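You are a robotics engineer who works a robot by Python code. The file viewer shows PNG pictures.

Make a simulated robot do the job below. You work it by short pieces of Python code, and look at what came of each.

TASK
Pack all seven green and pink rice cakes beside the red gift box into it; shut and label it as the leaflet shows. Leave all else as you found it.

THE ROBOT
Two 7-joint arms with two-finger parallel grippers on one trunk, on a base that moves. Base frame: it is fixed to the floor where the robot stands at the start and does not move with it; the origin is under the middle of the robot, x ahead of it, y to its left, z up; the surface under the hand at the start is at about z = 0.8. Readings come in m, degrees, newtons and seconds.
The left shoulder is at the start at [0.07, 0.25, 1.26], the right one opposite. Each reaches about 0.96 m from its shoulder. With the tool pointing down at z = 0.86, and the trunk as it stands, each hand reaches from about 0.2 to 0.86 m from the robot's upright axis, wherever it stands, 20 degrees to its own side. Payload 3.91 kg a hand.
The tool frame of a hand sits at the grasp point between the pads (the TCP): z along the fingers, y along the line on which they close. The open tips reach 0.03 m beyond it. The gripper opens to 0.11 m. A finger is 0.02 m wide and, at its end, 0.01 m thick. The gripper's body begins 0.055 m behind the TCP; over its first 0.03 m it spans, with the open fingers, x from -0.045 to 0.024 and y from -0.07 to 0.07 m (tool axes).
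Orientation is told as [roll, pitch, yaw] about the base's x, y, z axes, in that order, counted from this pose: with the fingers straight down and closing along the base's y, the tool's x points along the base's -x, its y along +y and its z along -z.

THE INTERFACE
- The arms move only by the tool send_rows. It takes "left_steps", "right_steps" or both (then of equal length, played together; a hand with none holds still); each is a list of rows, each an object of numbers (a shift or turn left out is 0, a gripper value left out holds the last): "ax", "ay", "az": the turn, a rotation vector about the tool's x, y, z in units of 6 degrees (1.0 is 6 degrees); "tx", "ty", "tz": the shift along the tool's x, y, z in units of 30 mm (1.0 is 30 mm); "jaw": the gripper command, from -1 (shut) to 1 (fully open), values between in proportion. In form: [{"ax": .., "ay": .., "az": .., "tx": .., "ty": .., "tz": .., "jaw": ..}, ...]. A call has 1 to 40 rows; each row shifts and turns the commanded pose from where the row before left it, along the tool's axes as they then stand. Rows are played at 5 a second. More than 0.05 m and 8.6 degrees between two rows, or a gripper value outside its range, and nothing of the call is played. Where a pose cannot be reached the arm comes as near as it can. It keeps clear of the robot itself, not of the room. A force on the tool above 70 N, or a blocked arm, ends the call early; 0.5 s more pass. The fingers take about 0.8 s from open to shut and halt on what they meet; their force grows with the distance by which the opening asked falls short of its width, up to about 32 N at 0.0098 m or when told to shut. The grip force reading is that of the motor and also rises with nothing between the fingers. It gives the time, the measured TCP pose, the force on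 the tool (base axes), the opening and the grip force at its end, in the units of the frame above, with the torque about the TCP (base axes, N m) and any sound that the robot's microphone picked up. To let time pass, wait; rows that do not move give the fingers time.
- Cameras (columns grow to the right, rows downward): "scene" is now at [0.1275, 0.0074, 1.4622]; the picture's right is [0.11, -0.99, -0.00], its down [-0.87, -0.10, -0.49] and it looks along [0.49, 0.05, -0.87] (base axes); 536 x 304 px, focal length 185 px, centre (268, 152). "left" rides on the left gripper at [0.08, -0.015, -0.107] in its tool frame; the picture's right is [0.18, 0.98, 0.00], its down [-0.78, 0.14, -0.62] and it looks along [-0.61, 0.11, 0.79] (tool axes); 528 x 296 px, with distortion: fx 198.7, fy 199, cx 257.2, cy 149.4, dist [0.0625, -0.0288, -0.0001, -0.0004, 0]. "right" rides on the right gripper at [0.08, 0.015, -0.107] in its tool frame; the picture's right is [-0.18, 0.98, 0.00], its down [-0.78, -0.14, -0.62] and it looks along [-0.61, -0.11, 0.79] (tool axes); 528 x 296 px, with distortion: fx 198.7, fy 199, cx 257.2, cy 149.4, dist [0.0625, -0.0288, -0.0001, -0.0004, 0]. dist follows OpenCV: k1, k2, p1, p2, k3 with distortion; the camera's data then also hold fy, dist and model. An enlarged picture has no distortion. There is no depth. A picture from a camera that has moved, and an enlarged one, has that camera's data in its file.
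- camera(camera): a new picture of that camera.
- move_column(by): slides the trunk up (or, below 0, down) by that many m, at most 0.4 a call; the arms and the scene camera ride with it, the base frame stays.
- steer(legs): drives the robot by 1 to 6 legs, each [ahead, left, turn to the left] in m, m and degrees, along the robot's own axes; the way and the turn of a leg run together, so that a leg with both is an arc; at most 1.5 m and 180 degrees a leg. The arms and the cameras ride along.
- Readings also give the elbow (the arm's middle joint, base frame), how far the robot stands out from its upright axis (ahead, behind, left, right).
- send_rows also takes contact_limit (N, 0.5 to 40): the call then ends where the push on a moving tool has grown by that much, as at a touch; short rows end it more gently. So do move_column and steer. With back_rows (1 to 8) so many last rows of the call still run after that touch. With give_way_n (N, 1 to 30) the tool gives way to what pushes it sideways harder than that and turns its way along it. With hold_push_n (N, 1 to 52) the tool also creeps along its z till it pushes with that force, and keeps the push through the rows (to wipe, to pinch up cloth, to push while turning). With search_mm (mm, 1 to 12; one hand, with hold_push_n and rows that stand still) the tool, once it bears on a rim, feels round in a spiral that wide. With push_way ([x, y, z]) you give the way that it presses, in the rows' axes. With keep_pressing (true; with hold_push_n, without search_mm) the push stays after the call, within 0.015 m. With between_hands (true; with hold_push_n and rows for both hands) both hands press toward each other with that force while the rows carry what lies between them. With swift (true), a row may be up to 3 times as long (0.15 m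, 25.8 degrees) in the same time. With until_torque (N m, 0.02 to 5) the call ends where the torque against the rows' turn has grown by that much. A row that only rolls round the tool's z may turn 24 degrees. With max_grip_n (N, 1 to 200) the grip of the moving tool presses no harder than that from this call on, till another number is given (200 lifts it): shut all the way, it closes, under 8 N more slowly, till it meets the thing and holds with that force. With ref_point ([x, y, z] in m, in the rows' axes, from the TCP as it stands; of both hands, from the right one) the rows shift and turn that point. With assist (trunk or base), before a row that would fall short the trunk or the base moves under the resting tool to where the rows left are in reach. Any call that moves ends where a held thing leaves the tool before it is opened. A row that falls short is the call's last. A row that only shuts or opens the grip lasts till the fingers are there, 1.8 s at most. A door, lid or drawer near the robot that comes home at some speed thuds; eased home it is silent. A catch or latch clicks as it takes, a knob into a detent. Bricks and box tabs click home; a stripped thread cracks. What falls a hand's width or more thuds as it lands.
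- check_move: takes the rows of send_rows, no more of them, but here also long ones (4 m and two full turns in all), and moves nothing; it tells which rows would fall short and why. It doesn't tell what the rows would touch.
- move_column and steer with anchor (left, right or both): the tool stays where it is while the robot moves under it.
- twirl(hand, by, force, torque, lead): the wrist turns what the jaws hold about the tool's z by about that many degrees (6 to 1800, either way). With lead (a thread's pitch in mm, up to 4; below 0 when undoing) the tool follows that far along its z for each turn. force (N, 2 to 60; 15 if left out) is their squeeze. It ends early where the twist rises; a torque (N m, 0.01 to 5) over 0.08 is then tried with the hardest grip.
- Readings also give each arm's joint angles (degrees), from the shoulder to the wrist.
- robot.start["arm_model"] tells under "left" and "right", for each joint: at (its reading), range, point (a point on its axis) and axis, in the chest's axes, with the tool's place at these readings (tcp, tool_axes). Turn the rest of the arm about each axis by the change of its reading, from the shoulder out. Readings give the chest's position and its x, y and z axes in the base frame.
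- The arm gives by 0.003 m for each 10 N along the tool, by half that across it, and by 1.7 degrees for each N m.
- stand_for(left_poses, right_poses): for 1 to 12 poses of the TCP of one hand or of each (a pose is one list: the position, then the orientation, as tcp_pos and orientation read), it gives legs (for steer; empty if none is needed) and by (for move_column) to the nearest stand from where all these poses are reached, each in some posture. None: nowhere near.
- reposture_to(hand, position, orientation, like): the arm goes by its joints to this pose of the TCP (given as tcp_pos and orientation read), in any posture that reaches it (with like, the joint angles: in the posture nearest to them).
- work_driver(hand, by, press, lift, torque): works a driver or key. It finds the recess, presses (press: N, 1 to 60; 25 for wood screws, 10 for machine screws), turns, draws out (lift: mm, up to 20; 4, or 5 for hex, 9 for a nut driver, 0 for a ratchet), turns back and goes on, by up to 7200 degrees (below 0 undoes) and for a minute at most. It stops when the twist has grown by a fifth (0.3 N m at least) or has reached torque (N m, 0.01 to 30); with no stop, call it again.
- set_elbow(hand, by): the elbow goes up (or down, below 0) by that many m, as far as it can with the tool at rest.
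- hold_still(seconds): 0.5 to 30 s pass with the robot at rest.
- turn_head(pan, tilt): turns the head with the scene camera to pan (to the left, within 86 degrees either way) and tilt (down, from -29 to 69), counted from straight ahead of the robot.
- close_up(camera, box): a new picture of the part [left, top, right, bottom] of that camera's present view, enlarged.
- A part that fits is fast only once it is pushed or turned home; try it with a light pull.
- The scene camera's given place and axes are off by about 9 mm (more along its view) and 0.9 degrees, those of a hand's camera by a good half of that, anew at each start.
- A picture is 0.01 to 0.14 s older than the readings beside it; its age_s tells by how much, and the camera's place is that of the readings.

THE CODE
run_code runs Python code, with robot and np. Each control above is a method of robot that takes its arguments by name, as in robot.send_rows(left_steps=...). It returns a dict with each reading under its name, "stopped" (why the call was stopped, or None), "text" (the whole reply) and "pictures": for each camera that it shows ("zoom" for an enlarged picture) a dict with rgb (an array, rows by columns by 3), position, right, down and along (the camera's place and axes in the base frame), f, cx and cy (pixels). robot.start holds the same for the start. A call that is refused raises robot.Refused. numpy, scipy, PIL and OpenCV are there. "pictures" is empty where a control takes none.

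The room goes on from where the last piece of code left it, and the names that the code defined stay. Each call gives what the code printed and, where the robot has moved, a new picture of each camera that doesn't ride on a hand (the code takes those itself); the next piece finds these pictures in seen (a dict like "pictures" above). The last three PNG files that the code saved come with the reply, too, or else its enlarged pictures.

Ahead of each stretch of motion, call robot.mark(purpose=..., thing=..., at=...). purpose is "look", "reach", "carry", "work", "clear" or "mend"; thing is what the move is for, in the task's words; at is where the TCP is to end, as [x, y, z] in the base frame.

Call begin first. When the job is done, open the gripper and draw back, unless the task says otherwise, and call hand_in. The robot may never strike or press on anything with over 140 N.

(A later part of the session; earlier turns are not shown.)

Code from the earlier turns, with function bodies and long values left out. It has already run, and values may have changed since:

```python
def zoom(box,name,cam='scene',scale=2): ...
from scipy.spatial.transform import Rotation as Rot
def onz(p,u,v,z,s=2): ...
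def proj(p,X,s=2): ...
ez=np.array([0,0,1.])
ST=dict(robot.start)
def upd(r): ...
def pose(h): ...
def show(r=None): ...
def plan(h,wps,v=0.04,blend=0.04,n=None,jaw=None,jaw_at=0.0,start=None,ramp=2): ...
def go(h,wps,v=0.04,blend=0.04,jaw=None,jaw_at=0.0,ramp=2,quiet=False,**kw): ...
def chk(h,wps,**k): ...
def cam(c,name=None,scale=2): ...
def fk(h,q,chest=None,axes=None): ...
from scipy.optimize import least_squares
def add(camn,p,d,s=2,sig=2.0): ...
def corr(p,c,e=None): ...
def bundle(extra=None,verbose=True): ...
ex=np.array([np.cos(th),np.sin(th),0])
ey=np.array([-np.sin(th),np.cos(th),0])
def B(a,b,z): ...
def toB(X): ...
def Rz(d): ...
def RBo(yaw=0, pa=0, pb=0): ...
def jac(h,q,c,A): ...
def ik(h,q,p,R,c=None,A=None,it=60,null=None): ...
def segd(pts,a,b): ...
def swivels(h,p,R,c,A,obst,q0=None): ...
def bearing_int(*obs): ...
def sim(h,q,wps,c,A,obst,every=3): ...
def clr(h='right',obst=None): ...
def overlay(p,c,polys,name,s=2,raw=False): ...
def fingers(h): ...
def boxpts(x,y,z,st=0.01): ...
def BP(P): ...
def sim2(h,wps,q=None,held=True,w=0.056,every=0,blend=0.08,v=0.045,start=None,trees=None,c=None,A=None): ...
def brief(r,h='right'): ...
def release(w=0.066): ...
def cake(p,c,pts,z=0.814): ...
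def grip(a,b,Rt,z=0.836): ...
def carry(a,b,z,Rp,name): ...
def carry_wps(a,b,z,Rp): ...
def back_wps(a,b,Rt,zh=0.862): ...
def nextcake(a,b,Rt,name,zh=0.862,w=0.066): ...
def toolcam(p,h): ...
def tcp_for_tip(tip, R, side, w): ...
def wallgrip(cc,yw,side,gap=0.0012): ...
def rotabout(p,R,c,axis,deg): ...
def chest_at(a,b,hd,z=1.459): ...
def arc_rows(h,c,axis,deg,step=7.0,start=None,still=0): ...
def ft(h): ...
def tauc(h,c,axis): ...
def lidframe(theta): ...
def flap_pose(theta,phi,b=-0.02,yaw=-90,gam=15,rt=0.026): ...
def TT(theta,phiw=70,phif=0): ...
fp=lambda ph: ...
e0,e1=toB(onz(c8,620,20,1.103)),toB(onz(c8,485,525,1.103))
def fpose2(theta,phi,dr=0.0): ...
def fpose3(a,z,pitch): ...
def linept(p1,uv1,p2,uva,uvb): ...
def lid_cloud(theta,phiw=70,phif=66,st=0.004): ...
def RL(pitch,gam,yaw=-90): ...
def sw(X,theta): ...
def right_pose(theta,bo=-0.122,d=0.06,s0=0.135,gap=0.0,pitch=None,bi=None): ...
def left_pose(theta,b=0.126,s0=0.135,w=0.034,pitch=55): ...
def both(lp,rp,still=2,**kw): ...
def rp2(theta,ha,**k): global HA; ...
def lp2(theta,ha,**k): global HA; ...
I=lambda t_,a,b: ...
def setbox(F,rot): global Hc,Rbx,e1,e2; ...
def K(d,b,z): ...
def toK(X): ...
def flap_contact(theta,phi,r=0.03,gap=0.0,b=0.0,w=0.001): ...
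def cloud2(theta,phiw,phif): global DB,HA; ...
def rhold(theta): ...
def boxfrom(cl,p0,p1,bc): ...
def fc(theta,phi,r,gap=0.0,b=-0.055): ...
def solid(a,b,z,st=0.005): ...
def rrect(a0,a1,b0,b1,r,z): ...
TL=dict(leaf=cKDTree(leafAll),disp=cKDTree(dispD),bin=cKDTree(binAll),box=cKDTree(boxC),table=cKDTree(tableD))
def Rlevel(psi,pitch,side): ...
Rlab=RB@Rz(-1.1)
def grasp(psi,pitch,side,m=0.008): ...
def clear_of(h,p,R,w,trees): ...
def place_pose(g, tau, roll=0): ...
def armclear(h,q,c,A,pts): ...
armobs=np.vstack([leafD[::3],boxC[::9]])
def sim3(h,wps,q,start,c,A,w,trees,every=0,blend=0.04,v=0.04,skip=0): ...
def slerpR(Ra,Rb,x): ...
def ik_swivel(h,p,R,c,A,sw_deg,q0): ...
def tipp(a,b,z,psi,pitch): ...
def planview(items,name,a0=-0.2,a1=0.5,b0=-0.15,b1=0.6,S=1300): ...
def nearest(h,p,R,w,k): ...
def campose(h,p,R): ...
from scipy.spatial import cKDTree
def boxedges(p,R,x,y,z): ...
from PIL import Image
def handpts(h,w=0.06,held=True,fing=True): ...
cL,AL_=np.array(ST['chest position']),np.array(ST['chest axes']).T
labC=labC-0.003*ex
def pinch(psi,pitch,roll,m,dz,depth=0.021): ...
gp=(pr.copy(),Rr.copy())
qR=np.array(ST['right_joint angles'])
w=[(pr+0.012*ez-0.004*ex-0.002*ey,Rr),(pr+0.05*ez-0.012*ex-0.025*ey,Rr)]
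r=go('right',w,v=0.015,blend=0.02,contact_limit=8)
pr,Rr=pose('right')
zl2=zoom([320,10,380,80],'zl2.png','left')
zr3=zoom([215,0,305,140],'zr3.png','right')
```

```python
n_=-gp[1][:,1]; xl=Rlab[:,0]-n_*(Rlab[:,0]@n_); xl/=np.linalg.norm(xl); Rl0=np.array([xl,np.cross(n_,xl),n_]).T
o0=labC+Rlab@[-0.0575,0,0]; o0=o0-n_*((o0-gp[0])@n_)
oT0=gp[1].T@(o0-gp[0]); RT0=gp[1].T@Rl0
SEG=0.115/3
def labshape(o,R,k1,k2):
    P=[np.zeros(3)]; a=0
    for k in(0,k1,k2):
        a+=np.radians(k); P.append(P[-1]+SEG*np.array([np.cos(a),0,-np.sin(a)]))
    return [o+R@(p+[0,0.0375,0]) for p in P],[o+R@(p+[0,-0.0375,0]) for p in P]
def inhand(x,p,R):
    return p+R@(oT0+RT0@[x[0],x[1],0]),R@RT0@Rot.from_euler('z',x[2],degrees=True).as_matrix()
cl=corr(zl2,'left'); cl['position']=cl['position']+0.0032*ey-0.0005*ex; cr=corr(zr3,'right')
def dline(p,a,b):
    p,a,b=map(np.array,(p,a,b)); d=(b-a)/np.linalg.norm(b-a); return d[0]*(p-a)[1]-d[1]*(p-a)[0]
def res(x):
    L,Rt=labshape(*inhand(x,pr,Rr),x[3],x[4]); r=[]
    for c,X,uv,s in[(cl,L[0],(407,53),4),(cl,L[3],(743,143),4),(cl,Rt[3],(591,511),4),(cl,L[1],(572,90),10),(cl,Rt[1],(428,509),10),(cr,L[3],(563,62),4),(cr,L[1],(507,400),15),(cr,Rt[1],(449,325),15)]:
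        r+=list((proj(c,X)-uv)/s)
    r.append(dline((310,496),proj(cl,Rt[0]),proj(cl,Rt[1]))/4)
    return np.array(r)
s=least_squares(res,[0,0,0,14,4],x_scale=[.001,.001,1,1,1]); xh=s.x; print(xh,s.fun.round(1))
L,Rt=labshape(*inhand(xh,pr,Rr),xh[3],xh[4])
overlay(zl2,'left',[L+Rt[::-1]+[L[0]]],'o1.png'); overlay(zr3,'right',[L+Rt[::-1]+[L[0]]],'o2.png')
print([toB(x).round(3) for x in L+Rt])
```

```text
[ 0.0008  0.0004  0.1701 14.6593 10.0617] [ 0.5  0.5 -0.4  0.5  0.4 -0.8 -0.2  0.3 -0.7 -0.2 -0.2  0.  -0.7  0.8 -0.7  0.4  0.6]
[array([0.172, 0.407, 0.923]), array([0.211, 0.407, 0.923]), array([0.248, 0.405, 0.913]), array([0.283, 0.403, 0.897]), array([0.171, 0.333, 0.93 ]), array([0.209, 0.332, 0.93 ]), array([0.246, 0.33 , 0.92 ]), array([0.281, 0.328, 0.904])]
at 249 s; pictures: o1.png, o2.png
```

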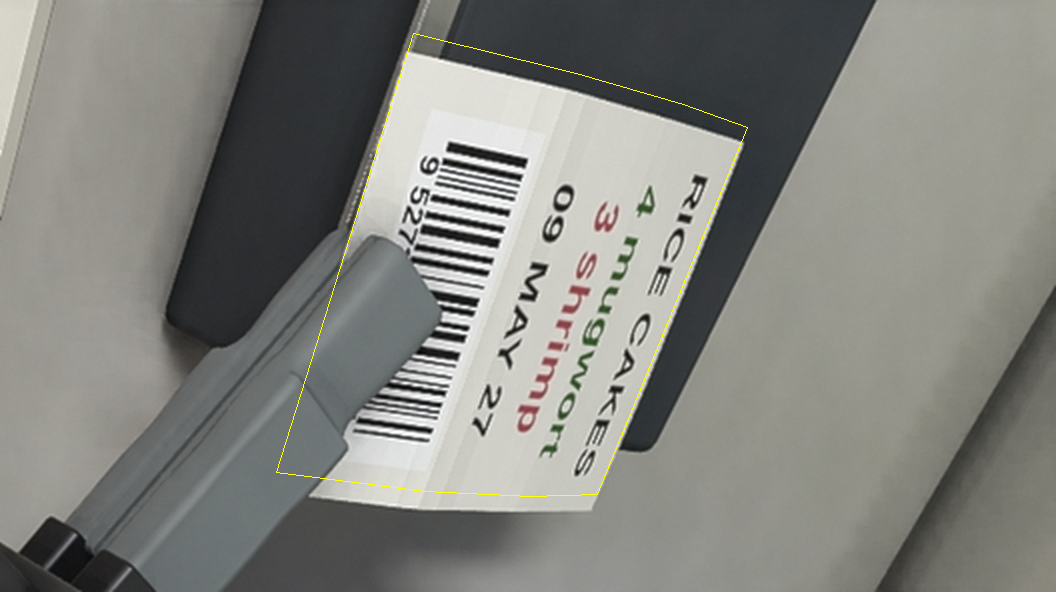

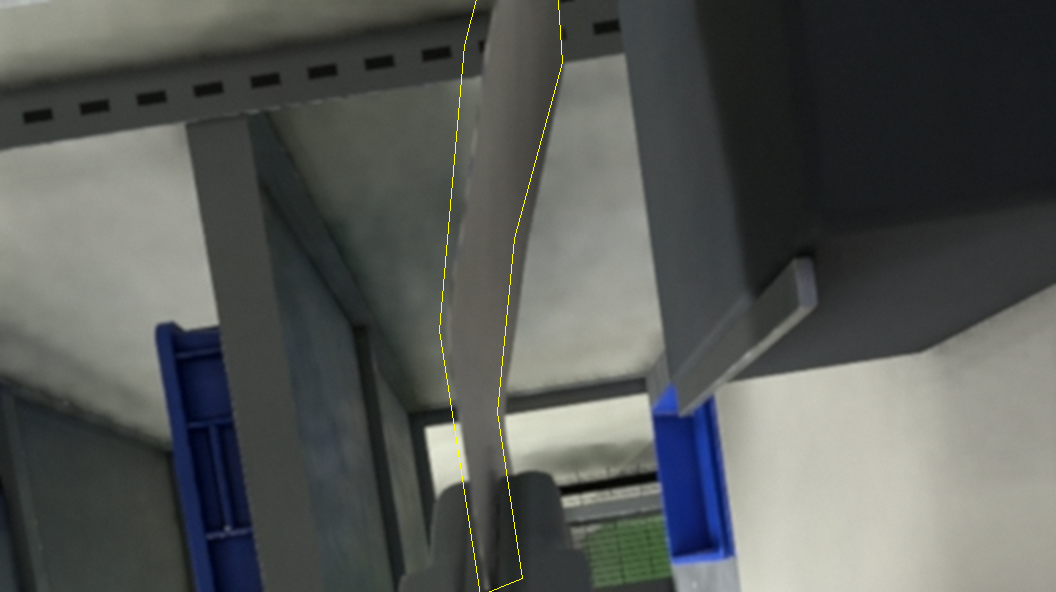

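```python
oT,RT=oT0+RT0@[xh[0],xh[1],0],RT0@Rot.from_euler('z',xh[2],degrees=True).as_matrix()
ZL=0.8595; DF=0.0965-0.0575; BL_=-0.0205
def laypose(angs,dz=0,roll=0,dd=0,db=0):
    Rk=np.array([e1,e2,ez]).T
    far=K(DF+dd,BL_+db,ZL+dz); Q=Rk@Rot.from_euler('x',-roll,degrees=True).as_matrix()
    o=far-sum(SEG*(Q@[np.cos(np.radians(a)),0,-np.sin(np.radians(a))]) for a in angs)
    Rl=Q@Rot.from_euler('y',angs[0],degrees=True).as_matrix(); R=Rl@RT.T
    return o-R@oT,R
def lowest(h,p,R,w):
    H=p+handpts(h,w,False)@R.T; k=np.array([toK(x) for x in H]); m=(k[:,0]<0.20)&(np.abs(k[:,1])<0.147); i=np.where(m)[0][k[m,2].argmin()]
    return round(k[i,2]-0.861,3),handpts(h,w,False)[i].round(3)
print(toK(K(0.1,0.05,0.9)))
for angs in[(25,41,45),(30,45,49),(30,30,0),(30,40,0),(35,35,0),(35,42,0),(40,35,0),(40,40,0),(45,30,0),(45,40,0)]:
    P=laypose(angs); print(angs,lowest('right',*P,0.001),lowest('right',*P,0.016),clear_of('right',*P,0.016,TL)['box'],toK(P[0]).round(3))
qR=np.array(ST['right_joint angles']); qL=np.array(ST['left_joint angles'])
hov=laypose((30,45,49),0.02)
wR=[(B(0.10,0.22,0.985),slerpR(Rr,hov[1],0.3)),(B(0.0,0.06,0.99),slerpR(Rr,hov[1],0.8)),hov,laypose((30,45,49)),laypose((38,38,0))]
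for dz in(0,0.1):
    print(dz); sim3('right',wR,qR,(pr,Rr),cL+[0,0,dz],AL_,0.001,TL,v=0.04,blend=0.05,every=3,skip=1)
```

```text
[0.1  0.05 0.9 ]
(25, 41, 45) (np.float64(0.022), array([ 0.026,  0.056, -0.055])) (np.float64(0.022), array([ 0.026,  0.056, -0.055])) 0.021 [ 0.135 -0.042  0.93 ]
(30, 45, 49) (np.float64(0.032), array([ 0.026,  0.056, -0.055])) (np.float64(0.032), array([ 0.026,  0.056, -0.055])) 0.031 [ 0.129 -0.042  0.937]
(30, 30, 0) (np.float64(-0.005), array([ 0.026,  0.056, -0.055])) (np.float64(-0.005), array([ 0.026,  0.056, -0.055])) 0.001 [ 0.148 -0.042  0.9  ]
(30, 40, 0) (np.float64(0.001), array([ 0.026,  0.056, -0.055])) (np.float64(0.001), array([ 0.026,  0.056, -0.055])) 0.003 [ 0.145 -0.042  0.906]
(35, 35, 0) (np.float64(0.004), array([ 0.026,  0.056, -0.055])) (np.float64(0.004), array([ 0.026,  0.056, -0.055])) 0.004 [ 0.145 -0.042  0.907]
(35, 42, 0) (np.float64(0.008), array([ 0.026,  0.056, -0.055])) (np.float64(0.008), array([ 0.026,  0.056, -0.055])) 0.007 [ 0.142 -0.042  0.91 ]
(40, 35, 0) (np.float64(0.011), array([ 0.026,  0.056, -0.055])) (np.float64(0.011), array([ 0.026,  0.056, -0.055])) 0.01 [ 0.142 -0.042  0.91 ]
(40, 40, 0) (np.float64(0.014), array([ 0.026,  0.056, -0.055])) (np.float64(0.014), array([ 0.026,  0.056, -0.055])) 0.013 [ 0.14  -0.042  0.912]
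(45, 30, 0) (np.float64(0.015), array([ 0.026,  0.056, -0.055])) (np.float64(0.015), array([ 0.026,  0.056, -0.055])) 0.014 [ 0.142 -0.042  0.91 ]
(45, 40, 0) (np.float64(0.02), array([ 0.026,  0.056, -0.055])) (np.float64(0.02), array([ 0.026,  0.056, -0.055])) 0.019 [ 0.138 -0.042  0.915]
0
     [0.16 0.34 0.93] [  73.    7. -113.   71.  -50.  -33.   46.] e0.000 elb [-0.02 -0.13  1.13]
     [0.12 0.26 0.97] [  78.   21. -114.   94.  -39.  -39.   39.] e0.000 elb [-0.01 -0.23  1.16]
     [0.06 0.16 0.99] [  81.   35. -117.  113.  -35.  -43.   38.] e0.000 elb [-0.04 -0.32  1.19]
     [0.   0.06 0.99] [  80.   51. -120.  128.  -37.  -42.   41.] e0.000 elb [-0.09 -0.42  1.19]
     [-0.05 -0.03  0.96] [  73.   68. -122.  134.  -52.  -35.   50.] e0.000 elb [-0.18 -0.5   1.19]
     [-0.06 -0.04  0.91] [  68.   66. -122.  130.  -56.  -34.   59.] e0.000 elb [-0.18 -0.5   1.17]
   16 rows err 0.000 min [  68.    7. -122.   71.  -57.  -43.   38.] max [  81.   68. -113.  134.  -35.  -33.   59.] 
     {'leaf': (0.024, [0.1, 0.22, 0.98]), 'disp': (0.066, [0.15, 0.32, 0.94]), 'bin': (0.074, [0.15, 0.32, 0.94]), 'box': (0.009, [-0.06, -0.04, 0.91]), 'table': (0.064, [-0.06, -0.04, 0.91]), 'arm': (0.032, [0.15, 0.32, 0.94])}
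0.1
     [0.16 0.34 0.93] [  63.    2. -114.   55.  -69.  -34.   62.] e0.000 elb [-0.05 -0.1   1.16]
     [0.12 0.26 0.97] [  66.   18. -112.   82.  -55.  -37.   47.] e0.000 elb [-0.04 -0.21  1.19]
     [0.06 0.16 0.99] [  67.   33. -114.  102.  -50.  -41.   44.] e0.000 elb [-0.05 -0.31  1.21]
     [0.   0.06 0.99] [  65.   47. -116.  116.  -53.  -42.   48.] e0.000 elb [-0.1  -0.4   1.22]
     [-0.05 -0.03  0.96] [  59.   61. -119.  121.  -68.  -39.   61.] e0.000 elb [-0.17 -0.47  1.23]
     [-0.06 -0.04  0.91] [  55.   59. -120.  116.  -71.  -37.   71.] e0.000 elb [-0.17 -0.47  1.21]
   16 rows err 0.000 min [  55.    2. -120.   55.  -72.  -42.   44.] max [  67.   61. -112.  121.  -50.  -34.   71.] 
     {'leaf': (0.024, [0.1, 0.22, 0.98]), 'disp': (0.066, [0.15, 0.32, 0.94]), 'bin': (0.074, [0.15, 0.32, 0.94]), 'box': (0.009, [-0.06, -0.04, 0.91]), 'table': (0.064, [-0.06, -0.04, 0.91]), 'arm': (0.032, [0.15, 0.32, 0.94])}
at 249 s; pictures: none, as the robot has not moved
```

```python
def labpts(p,R):
    o,Q=p+R@oT,R@RT; tau=np.degrees(np.arcsin(-Q[2,0])); k1=18*np.cos(np.radians(tau+12))/np.cos(np.radians(12))
    L,Rt=labshape(o,Q,k1,k1/3.6); return np.array([a+(b-a)*s for a,b in zip(L,Rt) for s in(0,.25,.5,.75,1)])
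def simboth(lp,rp,qL,qR,c,A,wl=0.0,wr=0.001,label=True,verbose=False):
    HL,HR=handpts('left',wl,False),handpts('right',wr,False); best={}
    def note(k,d,i):
        if d<best.get(k,(9,))[0]: best[k]=(round(float(d),3),i)
    QL=[];QR=[]
    for i,((a,Ra),(b,Rb)) in enumerate(zip(lp,rp)):
        qL,e,ea,PL=ik('left',qL,a,Ra,c,A); qR,e2_,eb,PR=ik('right',qR,b,Rb,c,A); QL.append(qL); QR.append(qR); note('-err',-max(e,e2_),i)
        X,Y=a+HL@Ra.T,b+HR@Rb.T; T=cKDTree(X)
        note('hands',T.query(Y)[0].min(),i); note('Lhand-Rarm',segd(X,PR[3],PR[5])-0.05,i); note('Rhand-Larm',segd(Y,PL[3],PL[5])-0.05,i)
        for k in('leaf','box','bin','disp'):
            note('L-'+k,TL[k].query(X)[0].min(),i); note('R-'+k,TL[k].query(Y)[0].min(),i)
            if label: note('lab-'+k,TL[k].query(labpts(b,Rb))[0].min(),i)
        if label: note('lab-L',T.query(labpts(b,Rb))[0].min(),i)
        lf=TL['leaf'].data; note('Larm-leaf',min(segd(lf,PL[3],PL[5])-0.05,segd(lf,PL[1],PL[3])-0.065),i); note('Rarm',min(segd(armobs,PR[3],PR[5])-0.05,segd(armobs,PR[1],PR[3])-0.065),i)
        if verbose: print(i,toB(a).round(2),qL.round(0),toB(PL[3]).round(2),'|',toB(b).round(2),qR.round(0))
    print(len(lp),{k:v for k,v in best.items() if v[0]<0.08}); print(' L',np.min(QL,0).round(0),np.max(QL,0).round(0),'R',np.min(QR,0).round(0),np.max(QR,0).round(0))
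    return qL,qR
RP=RBo(-98,-20,-5)
def ltip(d,b,z,R=None):
    R=RP if R is None else R; return K(d,b,z)-0.03*R[:,2],R
hov=laypose((30,45,49),0.015)
wR=[(B(0.125,0.24,0.975),slerpR(Rr,hov[1],0.15)),(B(0.02,0.06,0.995),slerpR(Rr,hov[1],0.75)),hov]
wL=[(B(0.0,0.12,1.15),slerpR(pose('left')[1],RP,0.6)),ltip(0.045,0.055,0.95)]
_,rp=plan('right',wR,0.04,0.06); _,lp=plan('left',wL,0.045,0.08)
print(len(rp),len(lp))
for dl in(3,5,7):
    lp2=[pose('left')]*dl+lp; n=max(len(lp2),len(rp)); lp2=lp2+[lp2[-1]]*(n-len(lp2)); rp2=rp+[rp[-1]]*(n-len(rp))
    qa,qb=simboth(lp2,rp2,qL,qR,cL,AL_,verbose=dl==5)
qa,qb=simboth([ltip(0.058,-0.0205,0.8625)],[laypose((46,30,0))],qa,qb,cL,AL_,label=False)
```

```text
14 12
15 {'-err': (-0.0, 14), 'hands': (0.078, 11), 'L-leaf': (0.014, 14), 'R-leaf': (0.036, 3), 'lab-leaf': (0.078, 7), 'R-box': (0.044, 0), 'lab-box': (0.014, 14), 'R-bin': (0.059, 0), 'lab-bin': (0.061, 2), 'R-disp': (0.052, 0), 'lab-disp': (0.026, 0), 'lab-L': (0.051, 14), 'Larm-leaf': (0.035, 14), 'Rarm': (0.036, 1)}
 L [  63.   10.  -71.   92.   68. -104.  -33.] [ 77.  43. -60. 118.  76. -84. -22.] R [  72.    7. -122.   71.  -55.  -41.   39.] [  81.   69. -113.  133.  -37.  -33.   52.]
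0 [-0.01  0.34  1.15] [  76.   43.  -60.  118.   74. -103.  -33.] [-0.25  0.63  1.18] | [0.16 0.34 0.93] [  73.    7. -113.   71.  -51.  -33.   46.]
1 [-0.01  0.34  1.15] [  76.   43.  -60.  118.   74. -103.  -33.] [-0.25  0.63  1.18] | [0.15 0.32 0.94] [  75.   11. -113.   77.  -48.  -34.   44.]
2 [-0.01  0.34  1.15] [  76.   43.  -60.  118.   74. -103.  -33.] [-0.25  0.63  1.18] | [0.14 0.28 0.96] [  77.   16. -114.   85.  -45.  -36.   41.]
3 [-0.01  0.34  1.15] [  76.   43.  -60.  118.   74. -103.  -33.] [-0.25  0.63  1.18] | [0.13 0.25 0.97] [  78.   21. -115.   93.  -43.  -38.   40.]
4 [-0.01  0.34  1.15] [  76.   43.  -60.  118.   74. -103.  -33.] [-0.25  0.63  1.18] | [0.11 0.21 0.98] [  80.   27. -115.  100.  -41.  -39.   39.]
5 [-0.01  0.33  1.15] [  76.   42.  -60.  118.   74. -103.  -32.] [-0.24  0.63  1.18] | [0.09 0.18 0.98] [  80.   31. -116.  106.  -39.  -40.   39.]
6 [-0.01  0.3   1.15] [  76.   38.  -60.  117.   75. -104.  -30.] [-0.22  0.61  1.18] | [0.07 0.15 0.99] [  81.   37. -117.  112.  -38.  -41.   40.]
7 [-0.01  0.26  1.15] [  77.   33.  -61.  116.   76. -104.  -27.] [-0.2   0.58  1.18] | [0.05 0.12 0.99] [  81.   42. -118.  118.  -37.  -41.   40.]
8 [-0.    0.22  1.15] [  77.   28.  -61.  114.   76. -104.  -24.] [-0.17  0.55  1.18] | [0.03 0.08 0.99] [  81.   47. -119.  123.  -38.  -41.   41.]
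9 [-0.    0.18  1.15] [  77.   23.  -62.  111.   76. -103.  -22.] [-0.16  0.52  1.17] | [0.01 0.05 0.99] [  80.   53. -120.  127.  -39.  -40.   43.]
10 [0.   0.14 1.14] [  76.   19.  -63.  108.   76. -101.  -22.] [-0.14  0.5   1.17] | [-0.01  0.02  0.98] [  78.   58. -121.  130.  -43.  -38.   45.]
11 [0.01 0.12 1.12] [ 74.  16. -64. 106.  75. -98. -22.] [-0.14  0.48  1.15] | [-0.03 -0.01  0.97] [  75.   63. -121.  132.  -48.  -37.   48.]
12 [0.02 0.1  1.09] [ 72.  14. -66. 103.  73. -95. -24.] [-0.14  0.47  1.14] | [-0.04 -0.03  0.96] [  73.   67. -122.  133.  -53.  -36.   51.]
13 [0.03 0.08 1.05] [ 69.  13. -68. 100.  70. -91. -27.] [-0.14  0.46  1.11] | [-0.05 -0.04  0.95] [  72.   69. -122.  133.  -55.  -35.   52.]
14 [0.04 0.07 1.02] [ 66.  11. -69.  96.  69. -87. -30.] [-0.14  0.45  1.1 ] | [-0.05 -0.04  0.95] [  72.   69. -122.  133.  -55.  -35.   52.]
15 [0.04 0.06 0.99] [ 64.  10. -70.  93.  68. -85. -32.] [-0.15  0.44  1.08] | [-0.05 -0.04  0.95] [  72.   69. -122.  133.  -55.  -35.   52.]
16 [0.05 0.05 0.98] [ 63.  10. -71.  92.  68. -84. -33.] [-0.15  0.44  1.08] | [-0.05 -0.04  0.95] [  72.   69. -122.  133.  -55.  -35.   52.]
17 {'-err': (-0.0, 16), 'L-leaf': (0.014, 16), 'R-leaf': (0.036, 3), 'lab-leaf': (0.078, 7), 'R-box': (0.044, 0), 'lab-box': (0.014, 16), 'R-bin': (0.059, 0), 'lab-bin': (0.061, 2), 'R-disp': (0.052, 0), 'lab-disp': (0.026, 0), 'lab-L': (0.051, 16), 'Larm-leaf': (0.035, 16), 'Rarm': (0.036, 1)}
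 L [  63.   10.  -71.   92.   68. -104.  -33.] [ 77.  43. -60. 118.  76. -84. -22.] R [  72.    7. -122.   71.  -55.  -41.   39.] [  81.   69. -113.  133.  -37.  -33.   52.]
19 {'-err': (-0.0, 18), 'L-leaf': (0.014, 18), 'R-leaf': (0.036, 3), 'lab-leaf': (0.078, 7), 'R-box': (0.044, 0), 'lab-box': (0.014, 18), 'R-bin': (0.059, 0), 'lab-bin': (0.061, 2), 'R-disp': (0.052, 0), 'lab-disp': (0.026, 0), 'lab-L': (0.051, 18), 'Larm-leaf': (0.035, 18), 'Rarm': (0.036, 1)}
 L [  63.   10.  -71.   92.   68. -104.  -33.] [ 77.  43. -60. 118.  76. -84. -22.] R [  72.    7. -122.   71.  -55.  -41.   39.] [  81.   69. -113.  133.  -37.  -33.   52.]
1 {'-err': (-0.0, 0), 'hands': (0.026, 0), 'L-box': (0.001, 0), 'R-box': (0.015, 0), 'Larm-leaf': (0.027, 0)}
 L [ 57.   2. -77.  85.  59. -76. -31.] [ 57.   2. -77.  85.  59. -76. -31.] R [  71.   67. -122.  130.  -50.  -28.   62.] [  71.   67. -122.  130.  -50.  -28.   62.]
at 249 s; pictures: none, as the robot has not moved
```

```python
RP=RBo(-98,-12,-3)
wR=[(B(0.135,0.22,0.975),slerpR(Rr,hov[1],0.15)),(B(0.03,0.06,0.995),slerpR(Rr,hov[1],0.7)),hov]
wL=[(B(0.0,0.06,1.15),slerpR(pose('left')[1],RP,0.7)),ltip(0.035,0.005,0.945)]
_,rp=plan('right',wR,0.04,0.06); _,lp=plan('left',wL,0.045,0.08)
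for dz in(0.12,0.16):
    qa,qb=qL,qR
    for t in np.linspace(0,dz,6): qa=ik('left',qa,*pose('left'),cL+[0,0,t],AL_)[0]; qb=ik('right',qb,pr,Rr,cL+[0,0,t],AL_)[0]
    print(dz,qa.round(0),qb.round(0), armclear('right',qb,cL+[0,0,dz],AL_,TL['leaf'].data),armclear('right',qb,cL+[0,0,dz],AL_,TL['box'].data))
    lp2=[pose('left')]*5+lp; n=max(len(lp2),len(rp)); lp2=lp2+[lp2[-1]]*(n-len(lp2)); rp2=rp+[rp[-1]]*(n-len(rp))
    qa,qb=simboth(lp2,rp2,qa,qb,cL+[0,0,dz],AL_)
    qa,qb=simboth([ltip(0.058,-0.0205,0.8625)],[laypose((46,30,0))],qa,qb,cL+[0,0,dz],AL_,label=False)
```

```text
0.12 [ 64.  46. -66. 119.  62. -93. -34.] [  61.   -2. -116.   46.  -75.  -34.   70.] 0.029 0.053
18 {'-err': (-0.0, 17), 'hands': (0.058, 16), 'L-leaf': (0.059, 8), 'R-leaf': (0.037, 0), 'R-box': (0.043, 0), 'lab-box': (0.014, 17), 'R-bin': (0.057, 0), 'lab-bin': (0.057, 2), 'R-disp': (0.051, 0), 'lab-disp': (0.026, 0), 'lab-L': (0.042, 17), 'Larm-leaf': (0.074, 17), 'Rarm': (0.034, 0)}
 L [ 58.  -1. -78.  75.  59. -99. -37.] [ 67.  46. -66. 119.  64. -80. -22.] R [  58.    0. -122.   50.  -73.  -42.   51.] [  67.   59. -114.  117.  -58.  -35.   67.]
1 {'-err': (-0.0, 0), 'hands': (0.025, 0), 'L-box': (0.001, 0), 'R-box': (0.015, 0), 'Larm-leaf': (0.064, 0)}
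 L [ 52.  -4. -83.  69.  54. -73. -37.] [ 52.  -4. -83.  69.  54. -73. -37.] R [  57.   57. -122.  113.  -71.  -34.   80.] [  57.   57. -122.  113.  -71.  -34.   80.]
0.16 [ 61.  46. -68. 118.  57. -89. -34.] [  57.   -7. -120.   34.  -82.  -36.   81.] 0.023 0.053
18 {'-err': (-0.0, 17), 'hands': (0.058, 16), 'L-leaf': (0.059, 8), 'R-leaf': (0.037, 0), 'R-box': (0.043, 0), 'lab-box': (0.014, 17), 'R-bin': (0.057, 0), 'lab-bin': (0.057, 2), 'R-disp': (0.051, 0), 'lab-disp': (0.026, 0), 'lab-L': (0.042, 17), 'Rarm': (0.03, 0)}
 L [ 55.  -2. -79.  71.  57. -96. -39.] [ 64.  46. -68. 118.  60. -77. -24.] R [  55.   -4. -122.   39.  -80.  -44.   56.] [  63.   55. -115.  111.  -63.  -36.   77.]
1 {'-err': (-0.0, 0), 'hands': (0.025, 0), 'L-box': (0.001, 0), 'R-box': (0.015, 0), 'Larm-leaf': (0.075, 0)}
 L [ 49.  -5. -83.  63.  52. -69. -40.] [ 49.  -5. -83.  63.  52. -69. -40.] R [  54.   53. -123.  107.  -76.  -36.   85.] [  54.   53. -123.  107.  -76.  -36.   85.]
at 249 s; pictures: none, as the robot has not moved
```

```python
hov=laypose((30,45,49),0.02)
wR=[(B(0.135,0.22,0.975),slerpR(Rr,hov[1],0.15)),(B(0.03,0.06,0.995),slerpR(Rr,hov[1],0.7)),hov]
rows,_=plan('right',wR,0.035,0.06); print(robot.check_move(right_steps=rows)['text'][:200])
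robot.mark(purpose='carry',thing='label to the lid of the red gift box',at=hov[0].tolist())
r=go('right',wR,v=0.035,blend=0.06,ramp=3)
if not r['stopped']:
    r=upd(robot.move_column(by=0.14,anchor='both')); show(r)
pr,Rr=pose('right'); print(toK(pr),toK(hov[0]))
ps=cam('scene','s.png'); prr=cam('right','r.png')
zb=zoom([262,135,382,212],'zb.png','scene')
```

```text
every row is in reach
stopped: None
left [0.456, 0.2968, 1.1466] [18.1, -0.2, -79.6] F [-0.1, -0.3, 0.3] open 0.001 g 0.1 elb [0.1694, 0.5423, 1.1842] q [76.1, 43.2, -59.4, 118.8, 74.4, -103.8, -32.7]
right [0.4903, -0.0824, 0.9577] [-72.6, -24.8, 145.9] F [-0.3, -0.2, 0.8] open 0.0004 g 14.9 elb [0.4292, -0.5672, 1.1925] q [74.6, 69.4, -123.4, 134.2, -54.2, -34.2, 52.2]
  | right joints allow a turn about the tool's z of: [290.0, -230.0]
  | robot x, y, heading: [0.0097, -0.0641, 20.9]
stopped: None
left [0.456, 0.2967, 1.1461] [18.1, -0.2, -79.6] F [0.9, 0.8, 0.3] open 0.001 g 0.1 elb [0.136, 0.5423, 1.2617] q [63.4, 45.7, -67.2, 119.6, 60.0, -91.4, -33.5]
right [0.4894, -0.0825, 0.9573] [-72.6, -24.8, 145.9] F [-0.1, 0.3, 0.7] open 0.0004 g 14.4 elb [0.46, -0.5129, 1.2589] q [59.7, 57.7, -124.3, 115.6, -74.2, -43.0, 68.1]
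  | robot x, y, heading: [0.0097, -0.0641, 20.9]
[ 0.1262 -0.0412  0.9573] [ 0.1291 -0.0421  0.9574]
at 256 s; pictures: scene, s.png, r.png, zb.png
```

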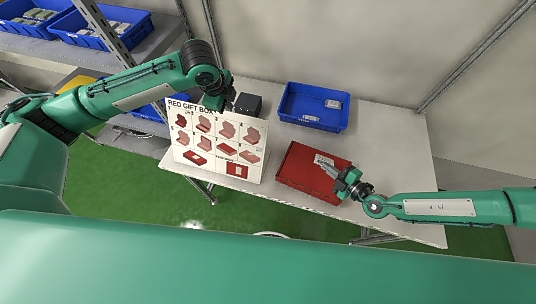

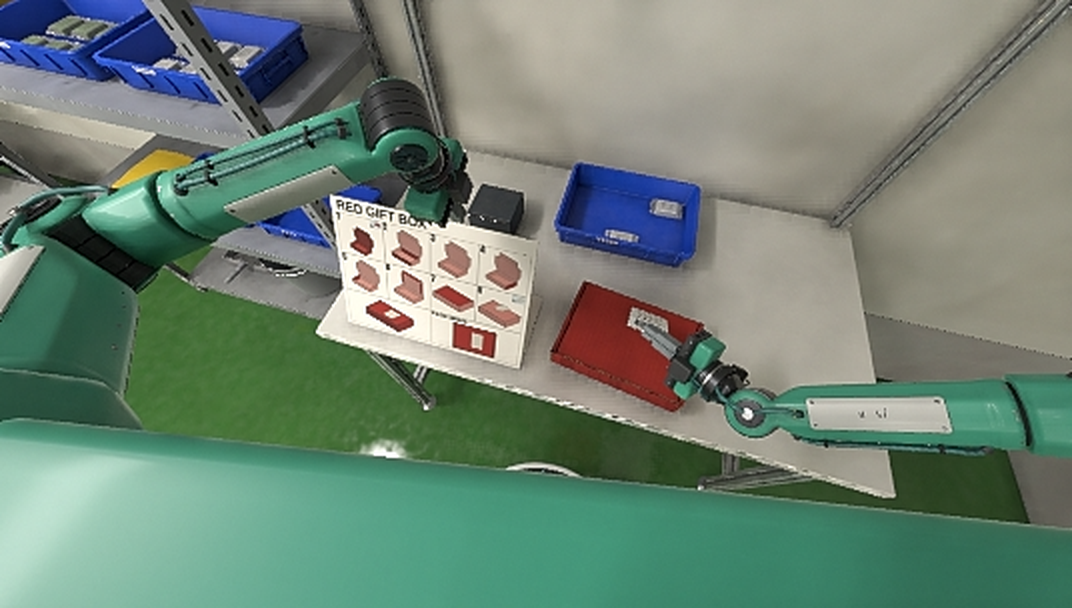

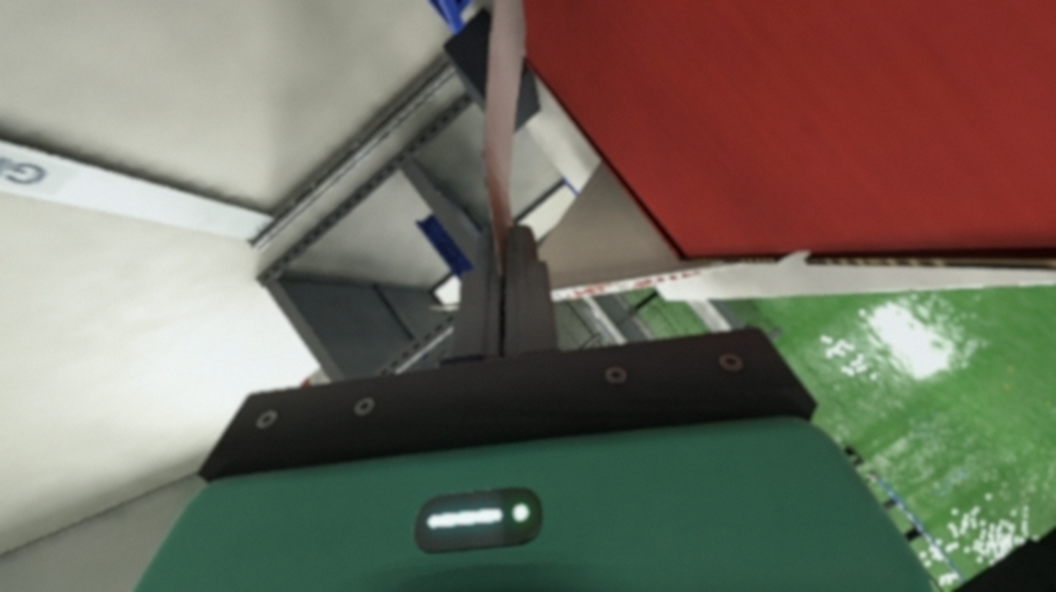

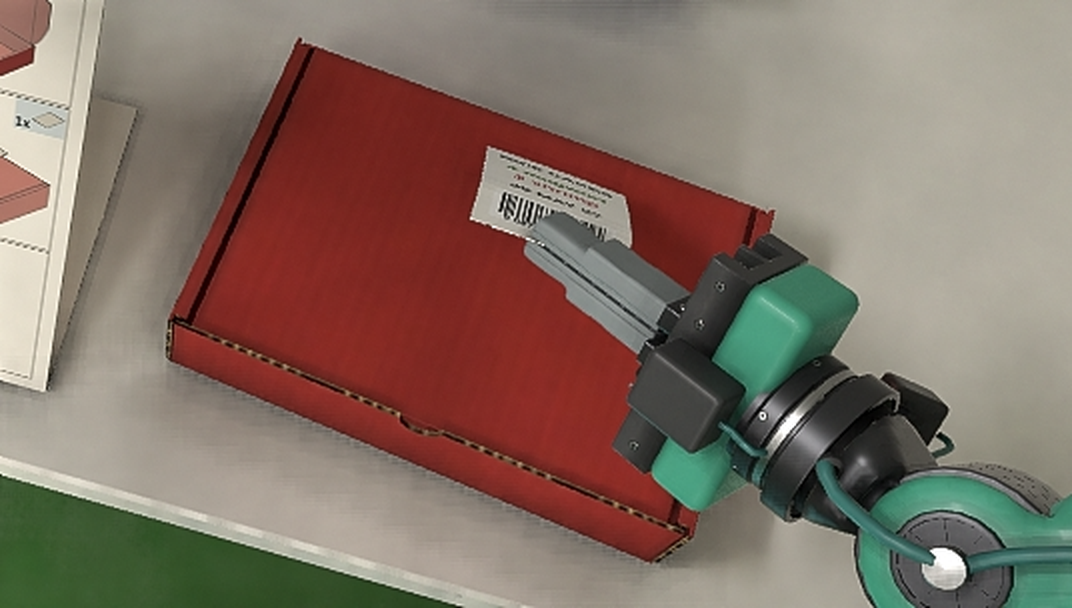

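```python
zf=zoom([217,156,259,183],'zf.png','scene')
zs=zoom([306,146,350,174],'zs.png','scene')
L,Rt=labshape(pr+Rr@oT,Rr@RT,14.5,3.8)
overlay(zs,'scene',[L+Rt[::-1]+[L[0]]],'zs_o.png')
boxc=[K(0,.14,.86),K(0,-.14,.86),K(.193,-.14,.86),K(.193,.14,.86),K(0,.14,.86)]
overlay(zb,'scene',[boxc],'zb_o.png')
for n in['zf.png','zs_o.png','zb_o.png']: Image.open(n).save(n)
```

```text
at 256 s; pictures: zf.png, zs_o.png, zb_o.png
```

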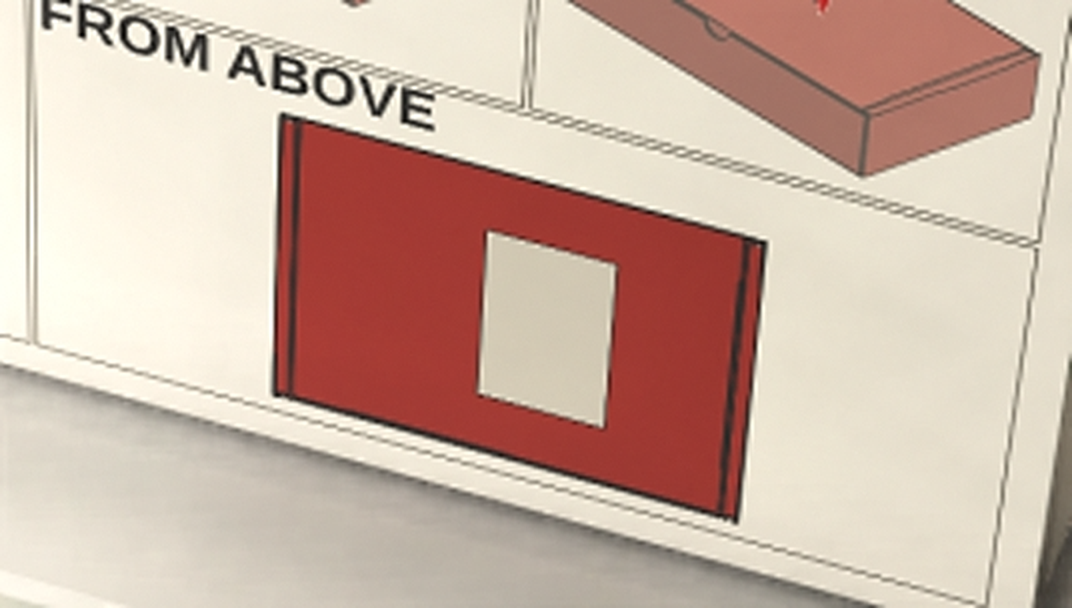

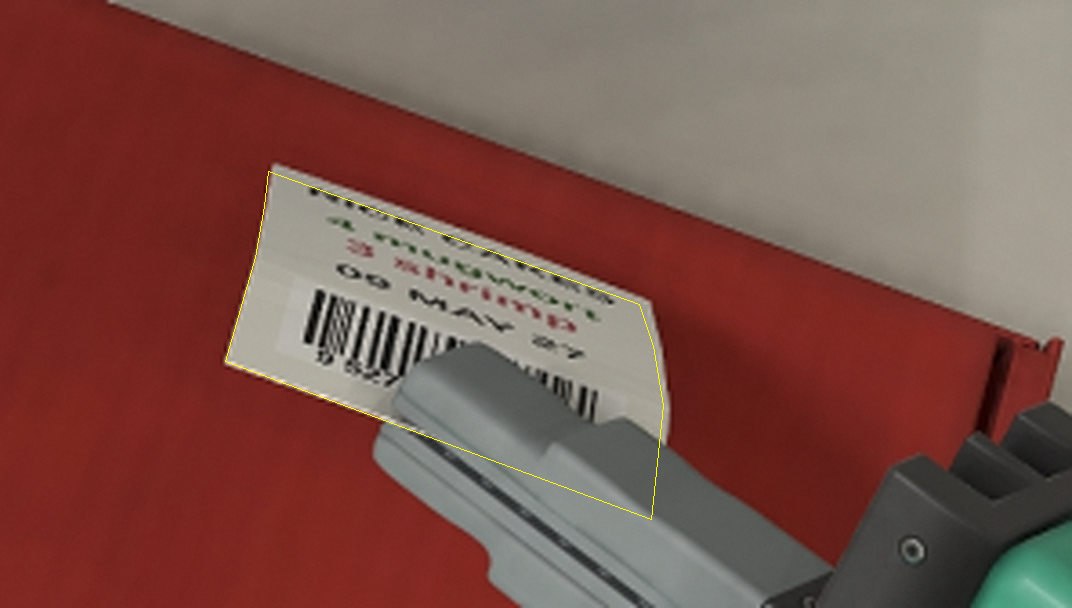

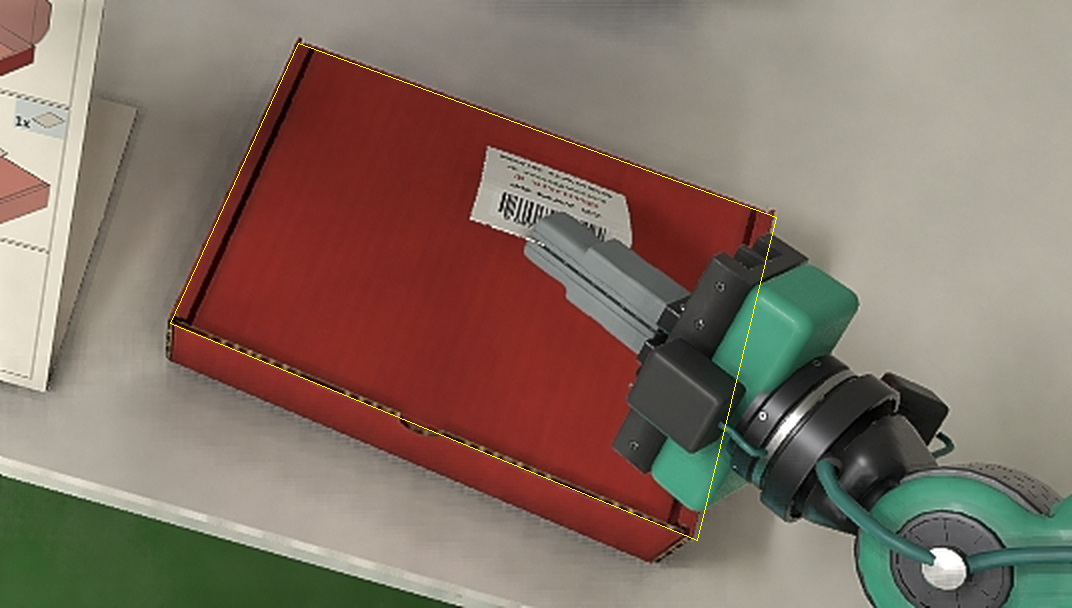

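```python
import cv2
Hm=cv2.getPerspectiveTransform(np.float32([[281,114],[767,241],[738,522],[273,395]]),np.float32([[0,.1385],[0,-.1385],[.193,-.1385],[.193,.1385]]))
Lc=cv2.perspectiveTransform(np.float32([[[486,231],[617,265],[605,429],[478,394]]]),Hm)[0]; print(Lc,Lc.mean(0))
zg=zoom([176,145,214,170],'zg.png','scene')
cb=corr(zb,'scene')
for n,uv in[('BL',(299,43)),('BR',(773,214)),('FR',(693,537)),('FL',(171,319))]: print(n,toK(onz(cb,*uv,0.861)).round(4))
```

```text
[[ 0.0415  0.0182]
 [ 0.0411 -0.057 ]
 [ 0.1536 -0.0577]
 [ 0.1531  0.0171]] [ 0.0973 -0.0199]
BL [0.     0.1398 0.861 ]
BR [-0.0007 -0.1374  0.861 ]
FR [ 0.1925 -0.1375  0.861 ]
FL [0.1911 0.1408 0.861 ]
at 256 s; pictures: zg.png
```

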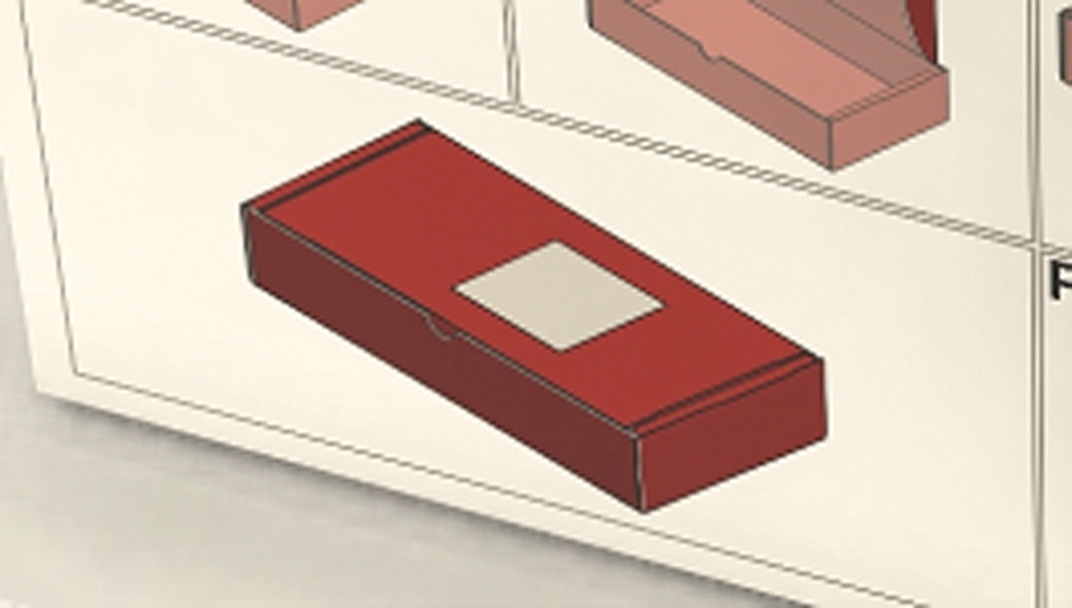

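```python
BL_=-0.0182; DF=0.0398
cL,AL_=np.array(ST['chest position']),np.array(ST['chest axes']).T
qR=np.array(ST['right_joint angles']); qL=np.array(ST['left_joint angles'])
RP=RBo(-115,-12,-3)
h2=laypose((30,44,48),0.007)
wL=[(B(0.01,0.06,1.15),slerpR(pose('left')[1],RP,0.7)),ltip(0.04,-0.008,0.935)]
_,lp=plan('left',wL,0.045,0.08,ramp=3); _,rp=plan('right',[h2],0.04,0.01,n=len(lp))
qa,qb=simboth(lp,rp,qL,qR,cL,AL_)
simboth([ltip(0.058,BL_,0.8625)],[laypose((46,30,0))],qa,qb,cL,AL_,label=False,wr=0.016)
robot.mark(purpose='reach',thing='far end of the label, over the lid',at=wL[-1][0].tolist())
r=both(lp,rp,still=0)
pr,Rr=pose('right'); print(toK(pr),toK(h2[0]),toK(pose('left')[0]+0.03*pose('left')[1][:,2]))
pl=cam('left','l.png'); prr=cam('right','r.png')
zb=zoom([262,135,382,212],'zb.png','scene')
```

```text
14 {'-err': (-0.0, 13), 'hands': (0.051, 12), 'L-leaf': (0.058, 3), 'L-box': (0.07, 13), 'R-box': (0.037, 12), 'lab-box': (0.005, 12), 'lab-L': (0.041, 13), 'Larm-leaf': (0.079, 13)}
 L [ 57.  -2. -82.  72.  59. -96. -53.] [ 67.  44. -67. 119.  64. -76. -32.] R [  58.   56. -124.  114.  -74.  -44.   69.] [  60.   57. -124.  115.  -74.  -43.   69.]
1 {'-err': (-0.0, 0), 'hands': (0.023, 0), 'L-box': (0.0, 0), 'R-box': (0.015, 0), 'Larm-leaf': (0.066, 0)}
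 L [ 52.  -4. -85.  67.  55. -70. -54.] [ 52.  -4. -85.  67.  55. -70. -54.] R [  58.   55. -125.  111.  -72.  -36.   82.] [  58.   55. -125.  111.  -72.  -36.   82.]
None | B [ 0.0419 -0.0133  0.9642] ori [7.8, -9.7, -104.9] F [0.6, 1.0, -0.6] w 0.001 g 0.0 elb [-0.16  0.35  1.17] []
None | B [-0.0522 -0.0388  0.9437] ori [-72.5, -24.9, 145.2] F [0.2, 0.3, 0.5] w 0.0004 g 14.8 elb [-0.15 -0.45  1.25] []
(array([ 0.8,  0.9, -0.6]), array([-0.  , -0.02,  0.01])) (array([0.3, 0.3, 0.5]), array([ 0.04, -0.02, -0.02]))
[ 0.1321 -0.0415  0.9437] [ 0.1309 -0.0398  0.9435] [ 0.0401 -0.0088  0.9349]
at 259 s; pictures: scene, l.png, r.png, zb.png
```

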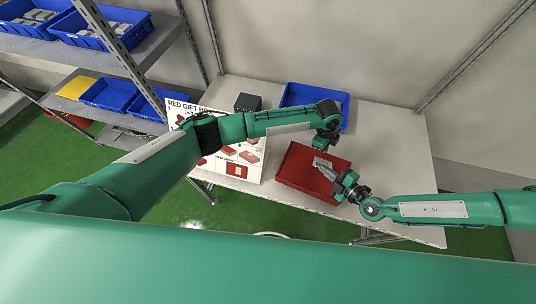

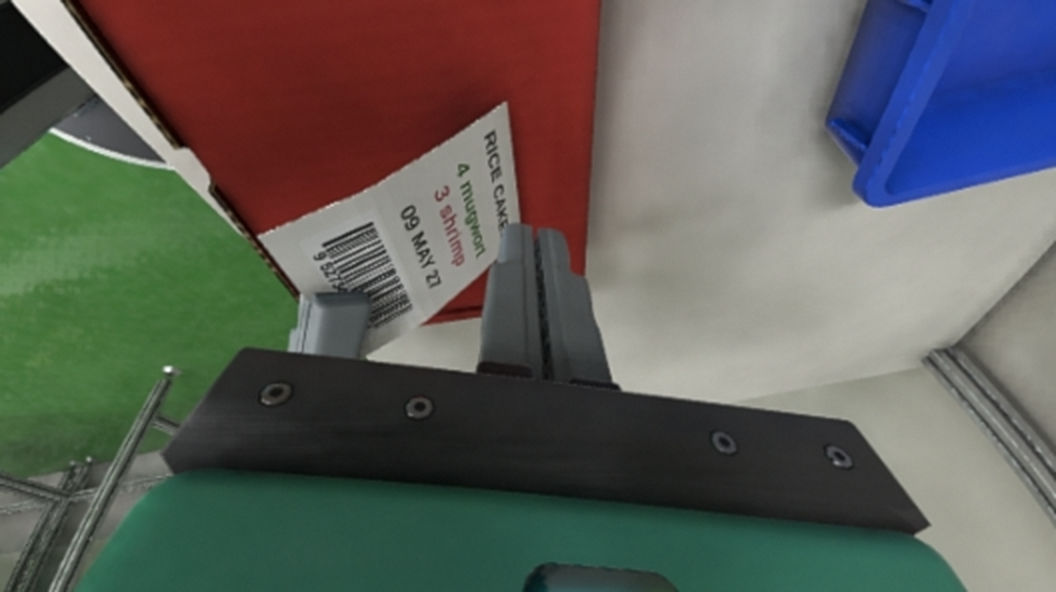

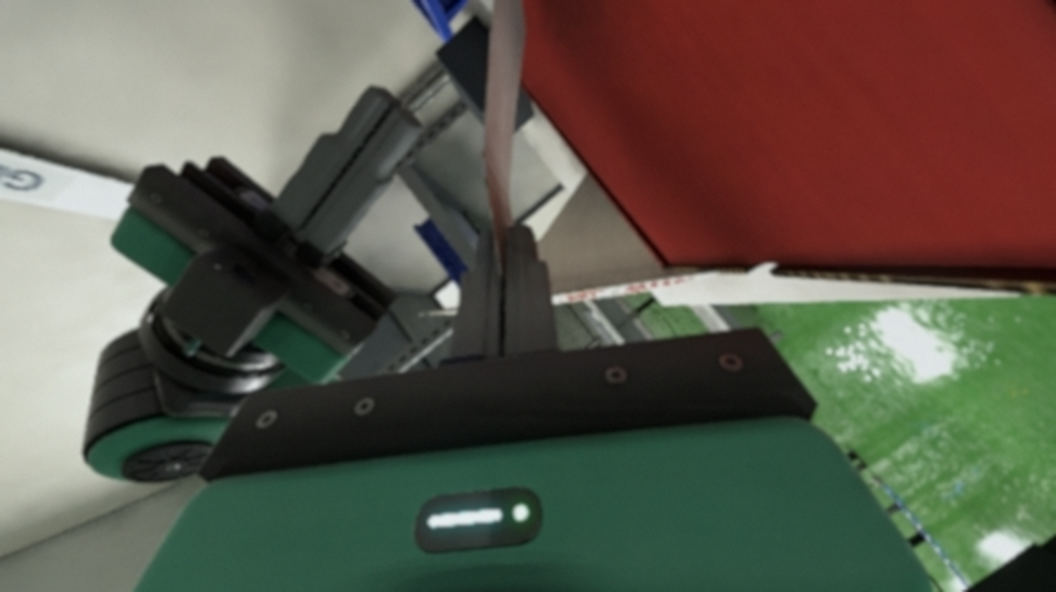

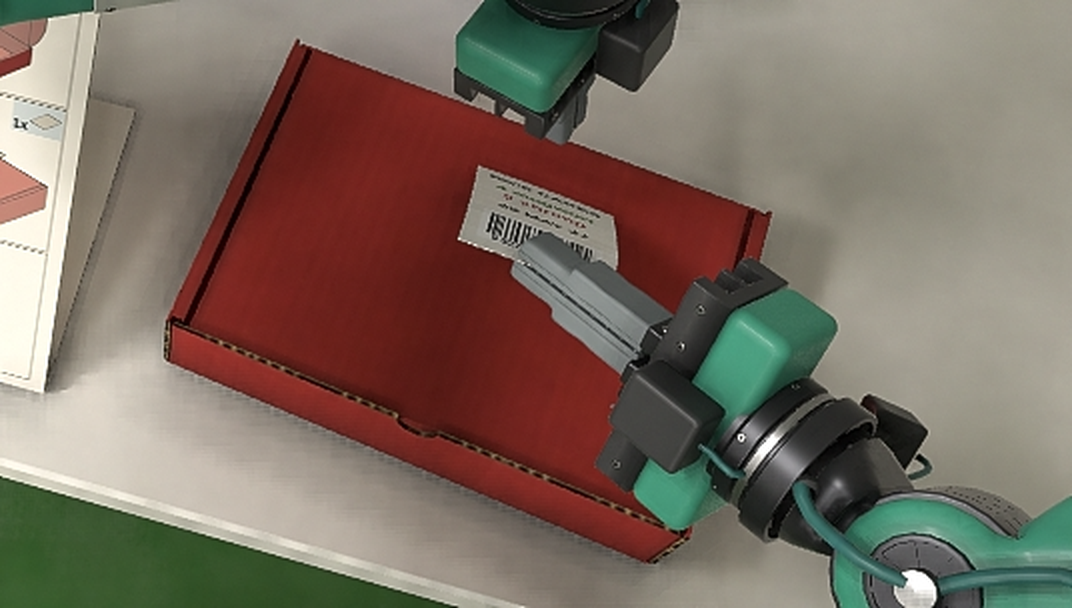

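```python
zl=zoom([180,10,360,170],'zl.png','left')
zs=zoom([304,148,348,176],'zs.png','scene')
L,Rt=labshape(pr+Rr@oT,Rr@RT,14,3.8); poly=L+Rt[::-1]+[L[0]]
print([toK(x).round(4) for x in(L[3],Rt[3],L[0],Rt[0])])
overlay(zl,'left',[poly,boxc],'zl_o.png'); overlay(zs,'scene',[poly,boxc],'zs_o.png')
for n in['zl_o.png','zs_o.png']: Image.open(n).save(n)
```

```text
[array([0.0409, 0.0176, 0.8667]), array([ 0.041 , -0.0574,  0.8666]), array([0.1273, 0.0176, 0.9411]), array([ 0.1274, -0.0574,  0.941 ])]
at 259 s; pictures: zs.png, zl_o.png, zs_o.png
```

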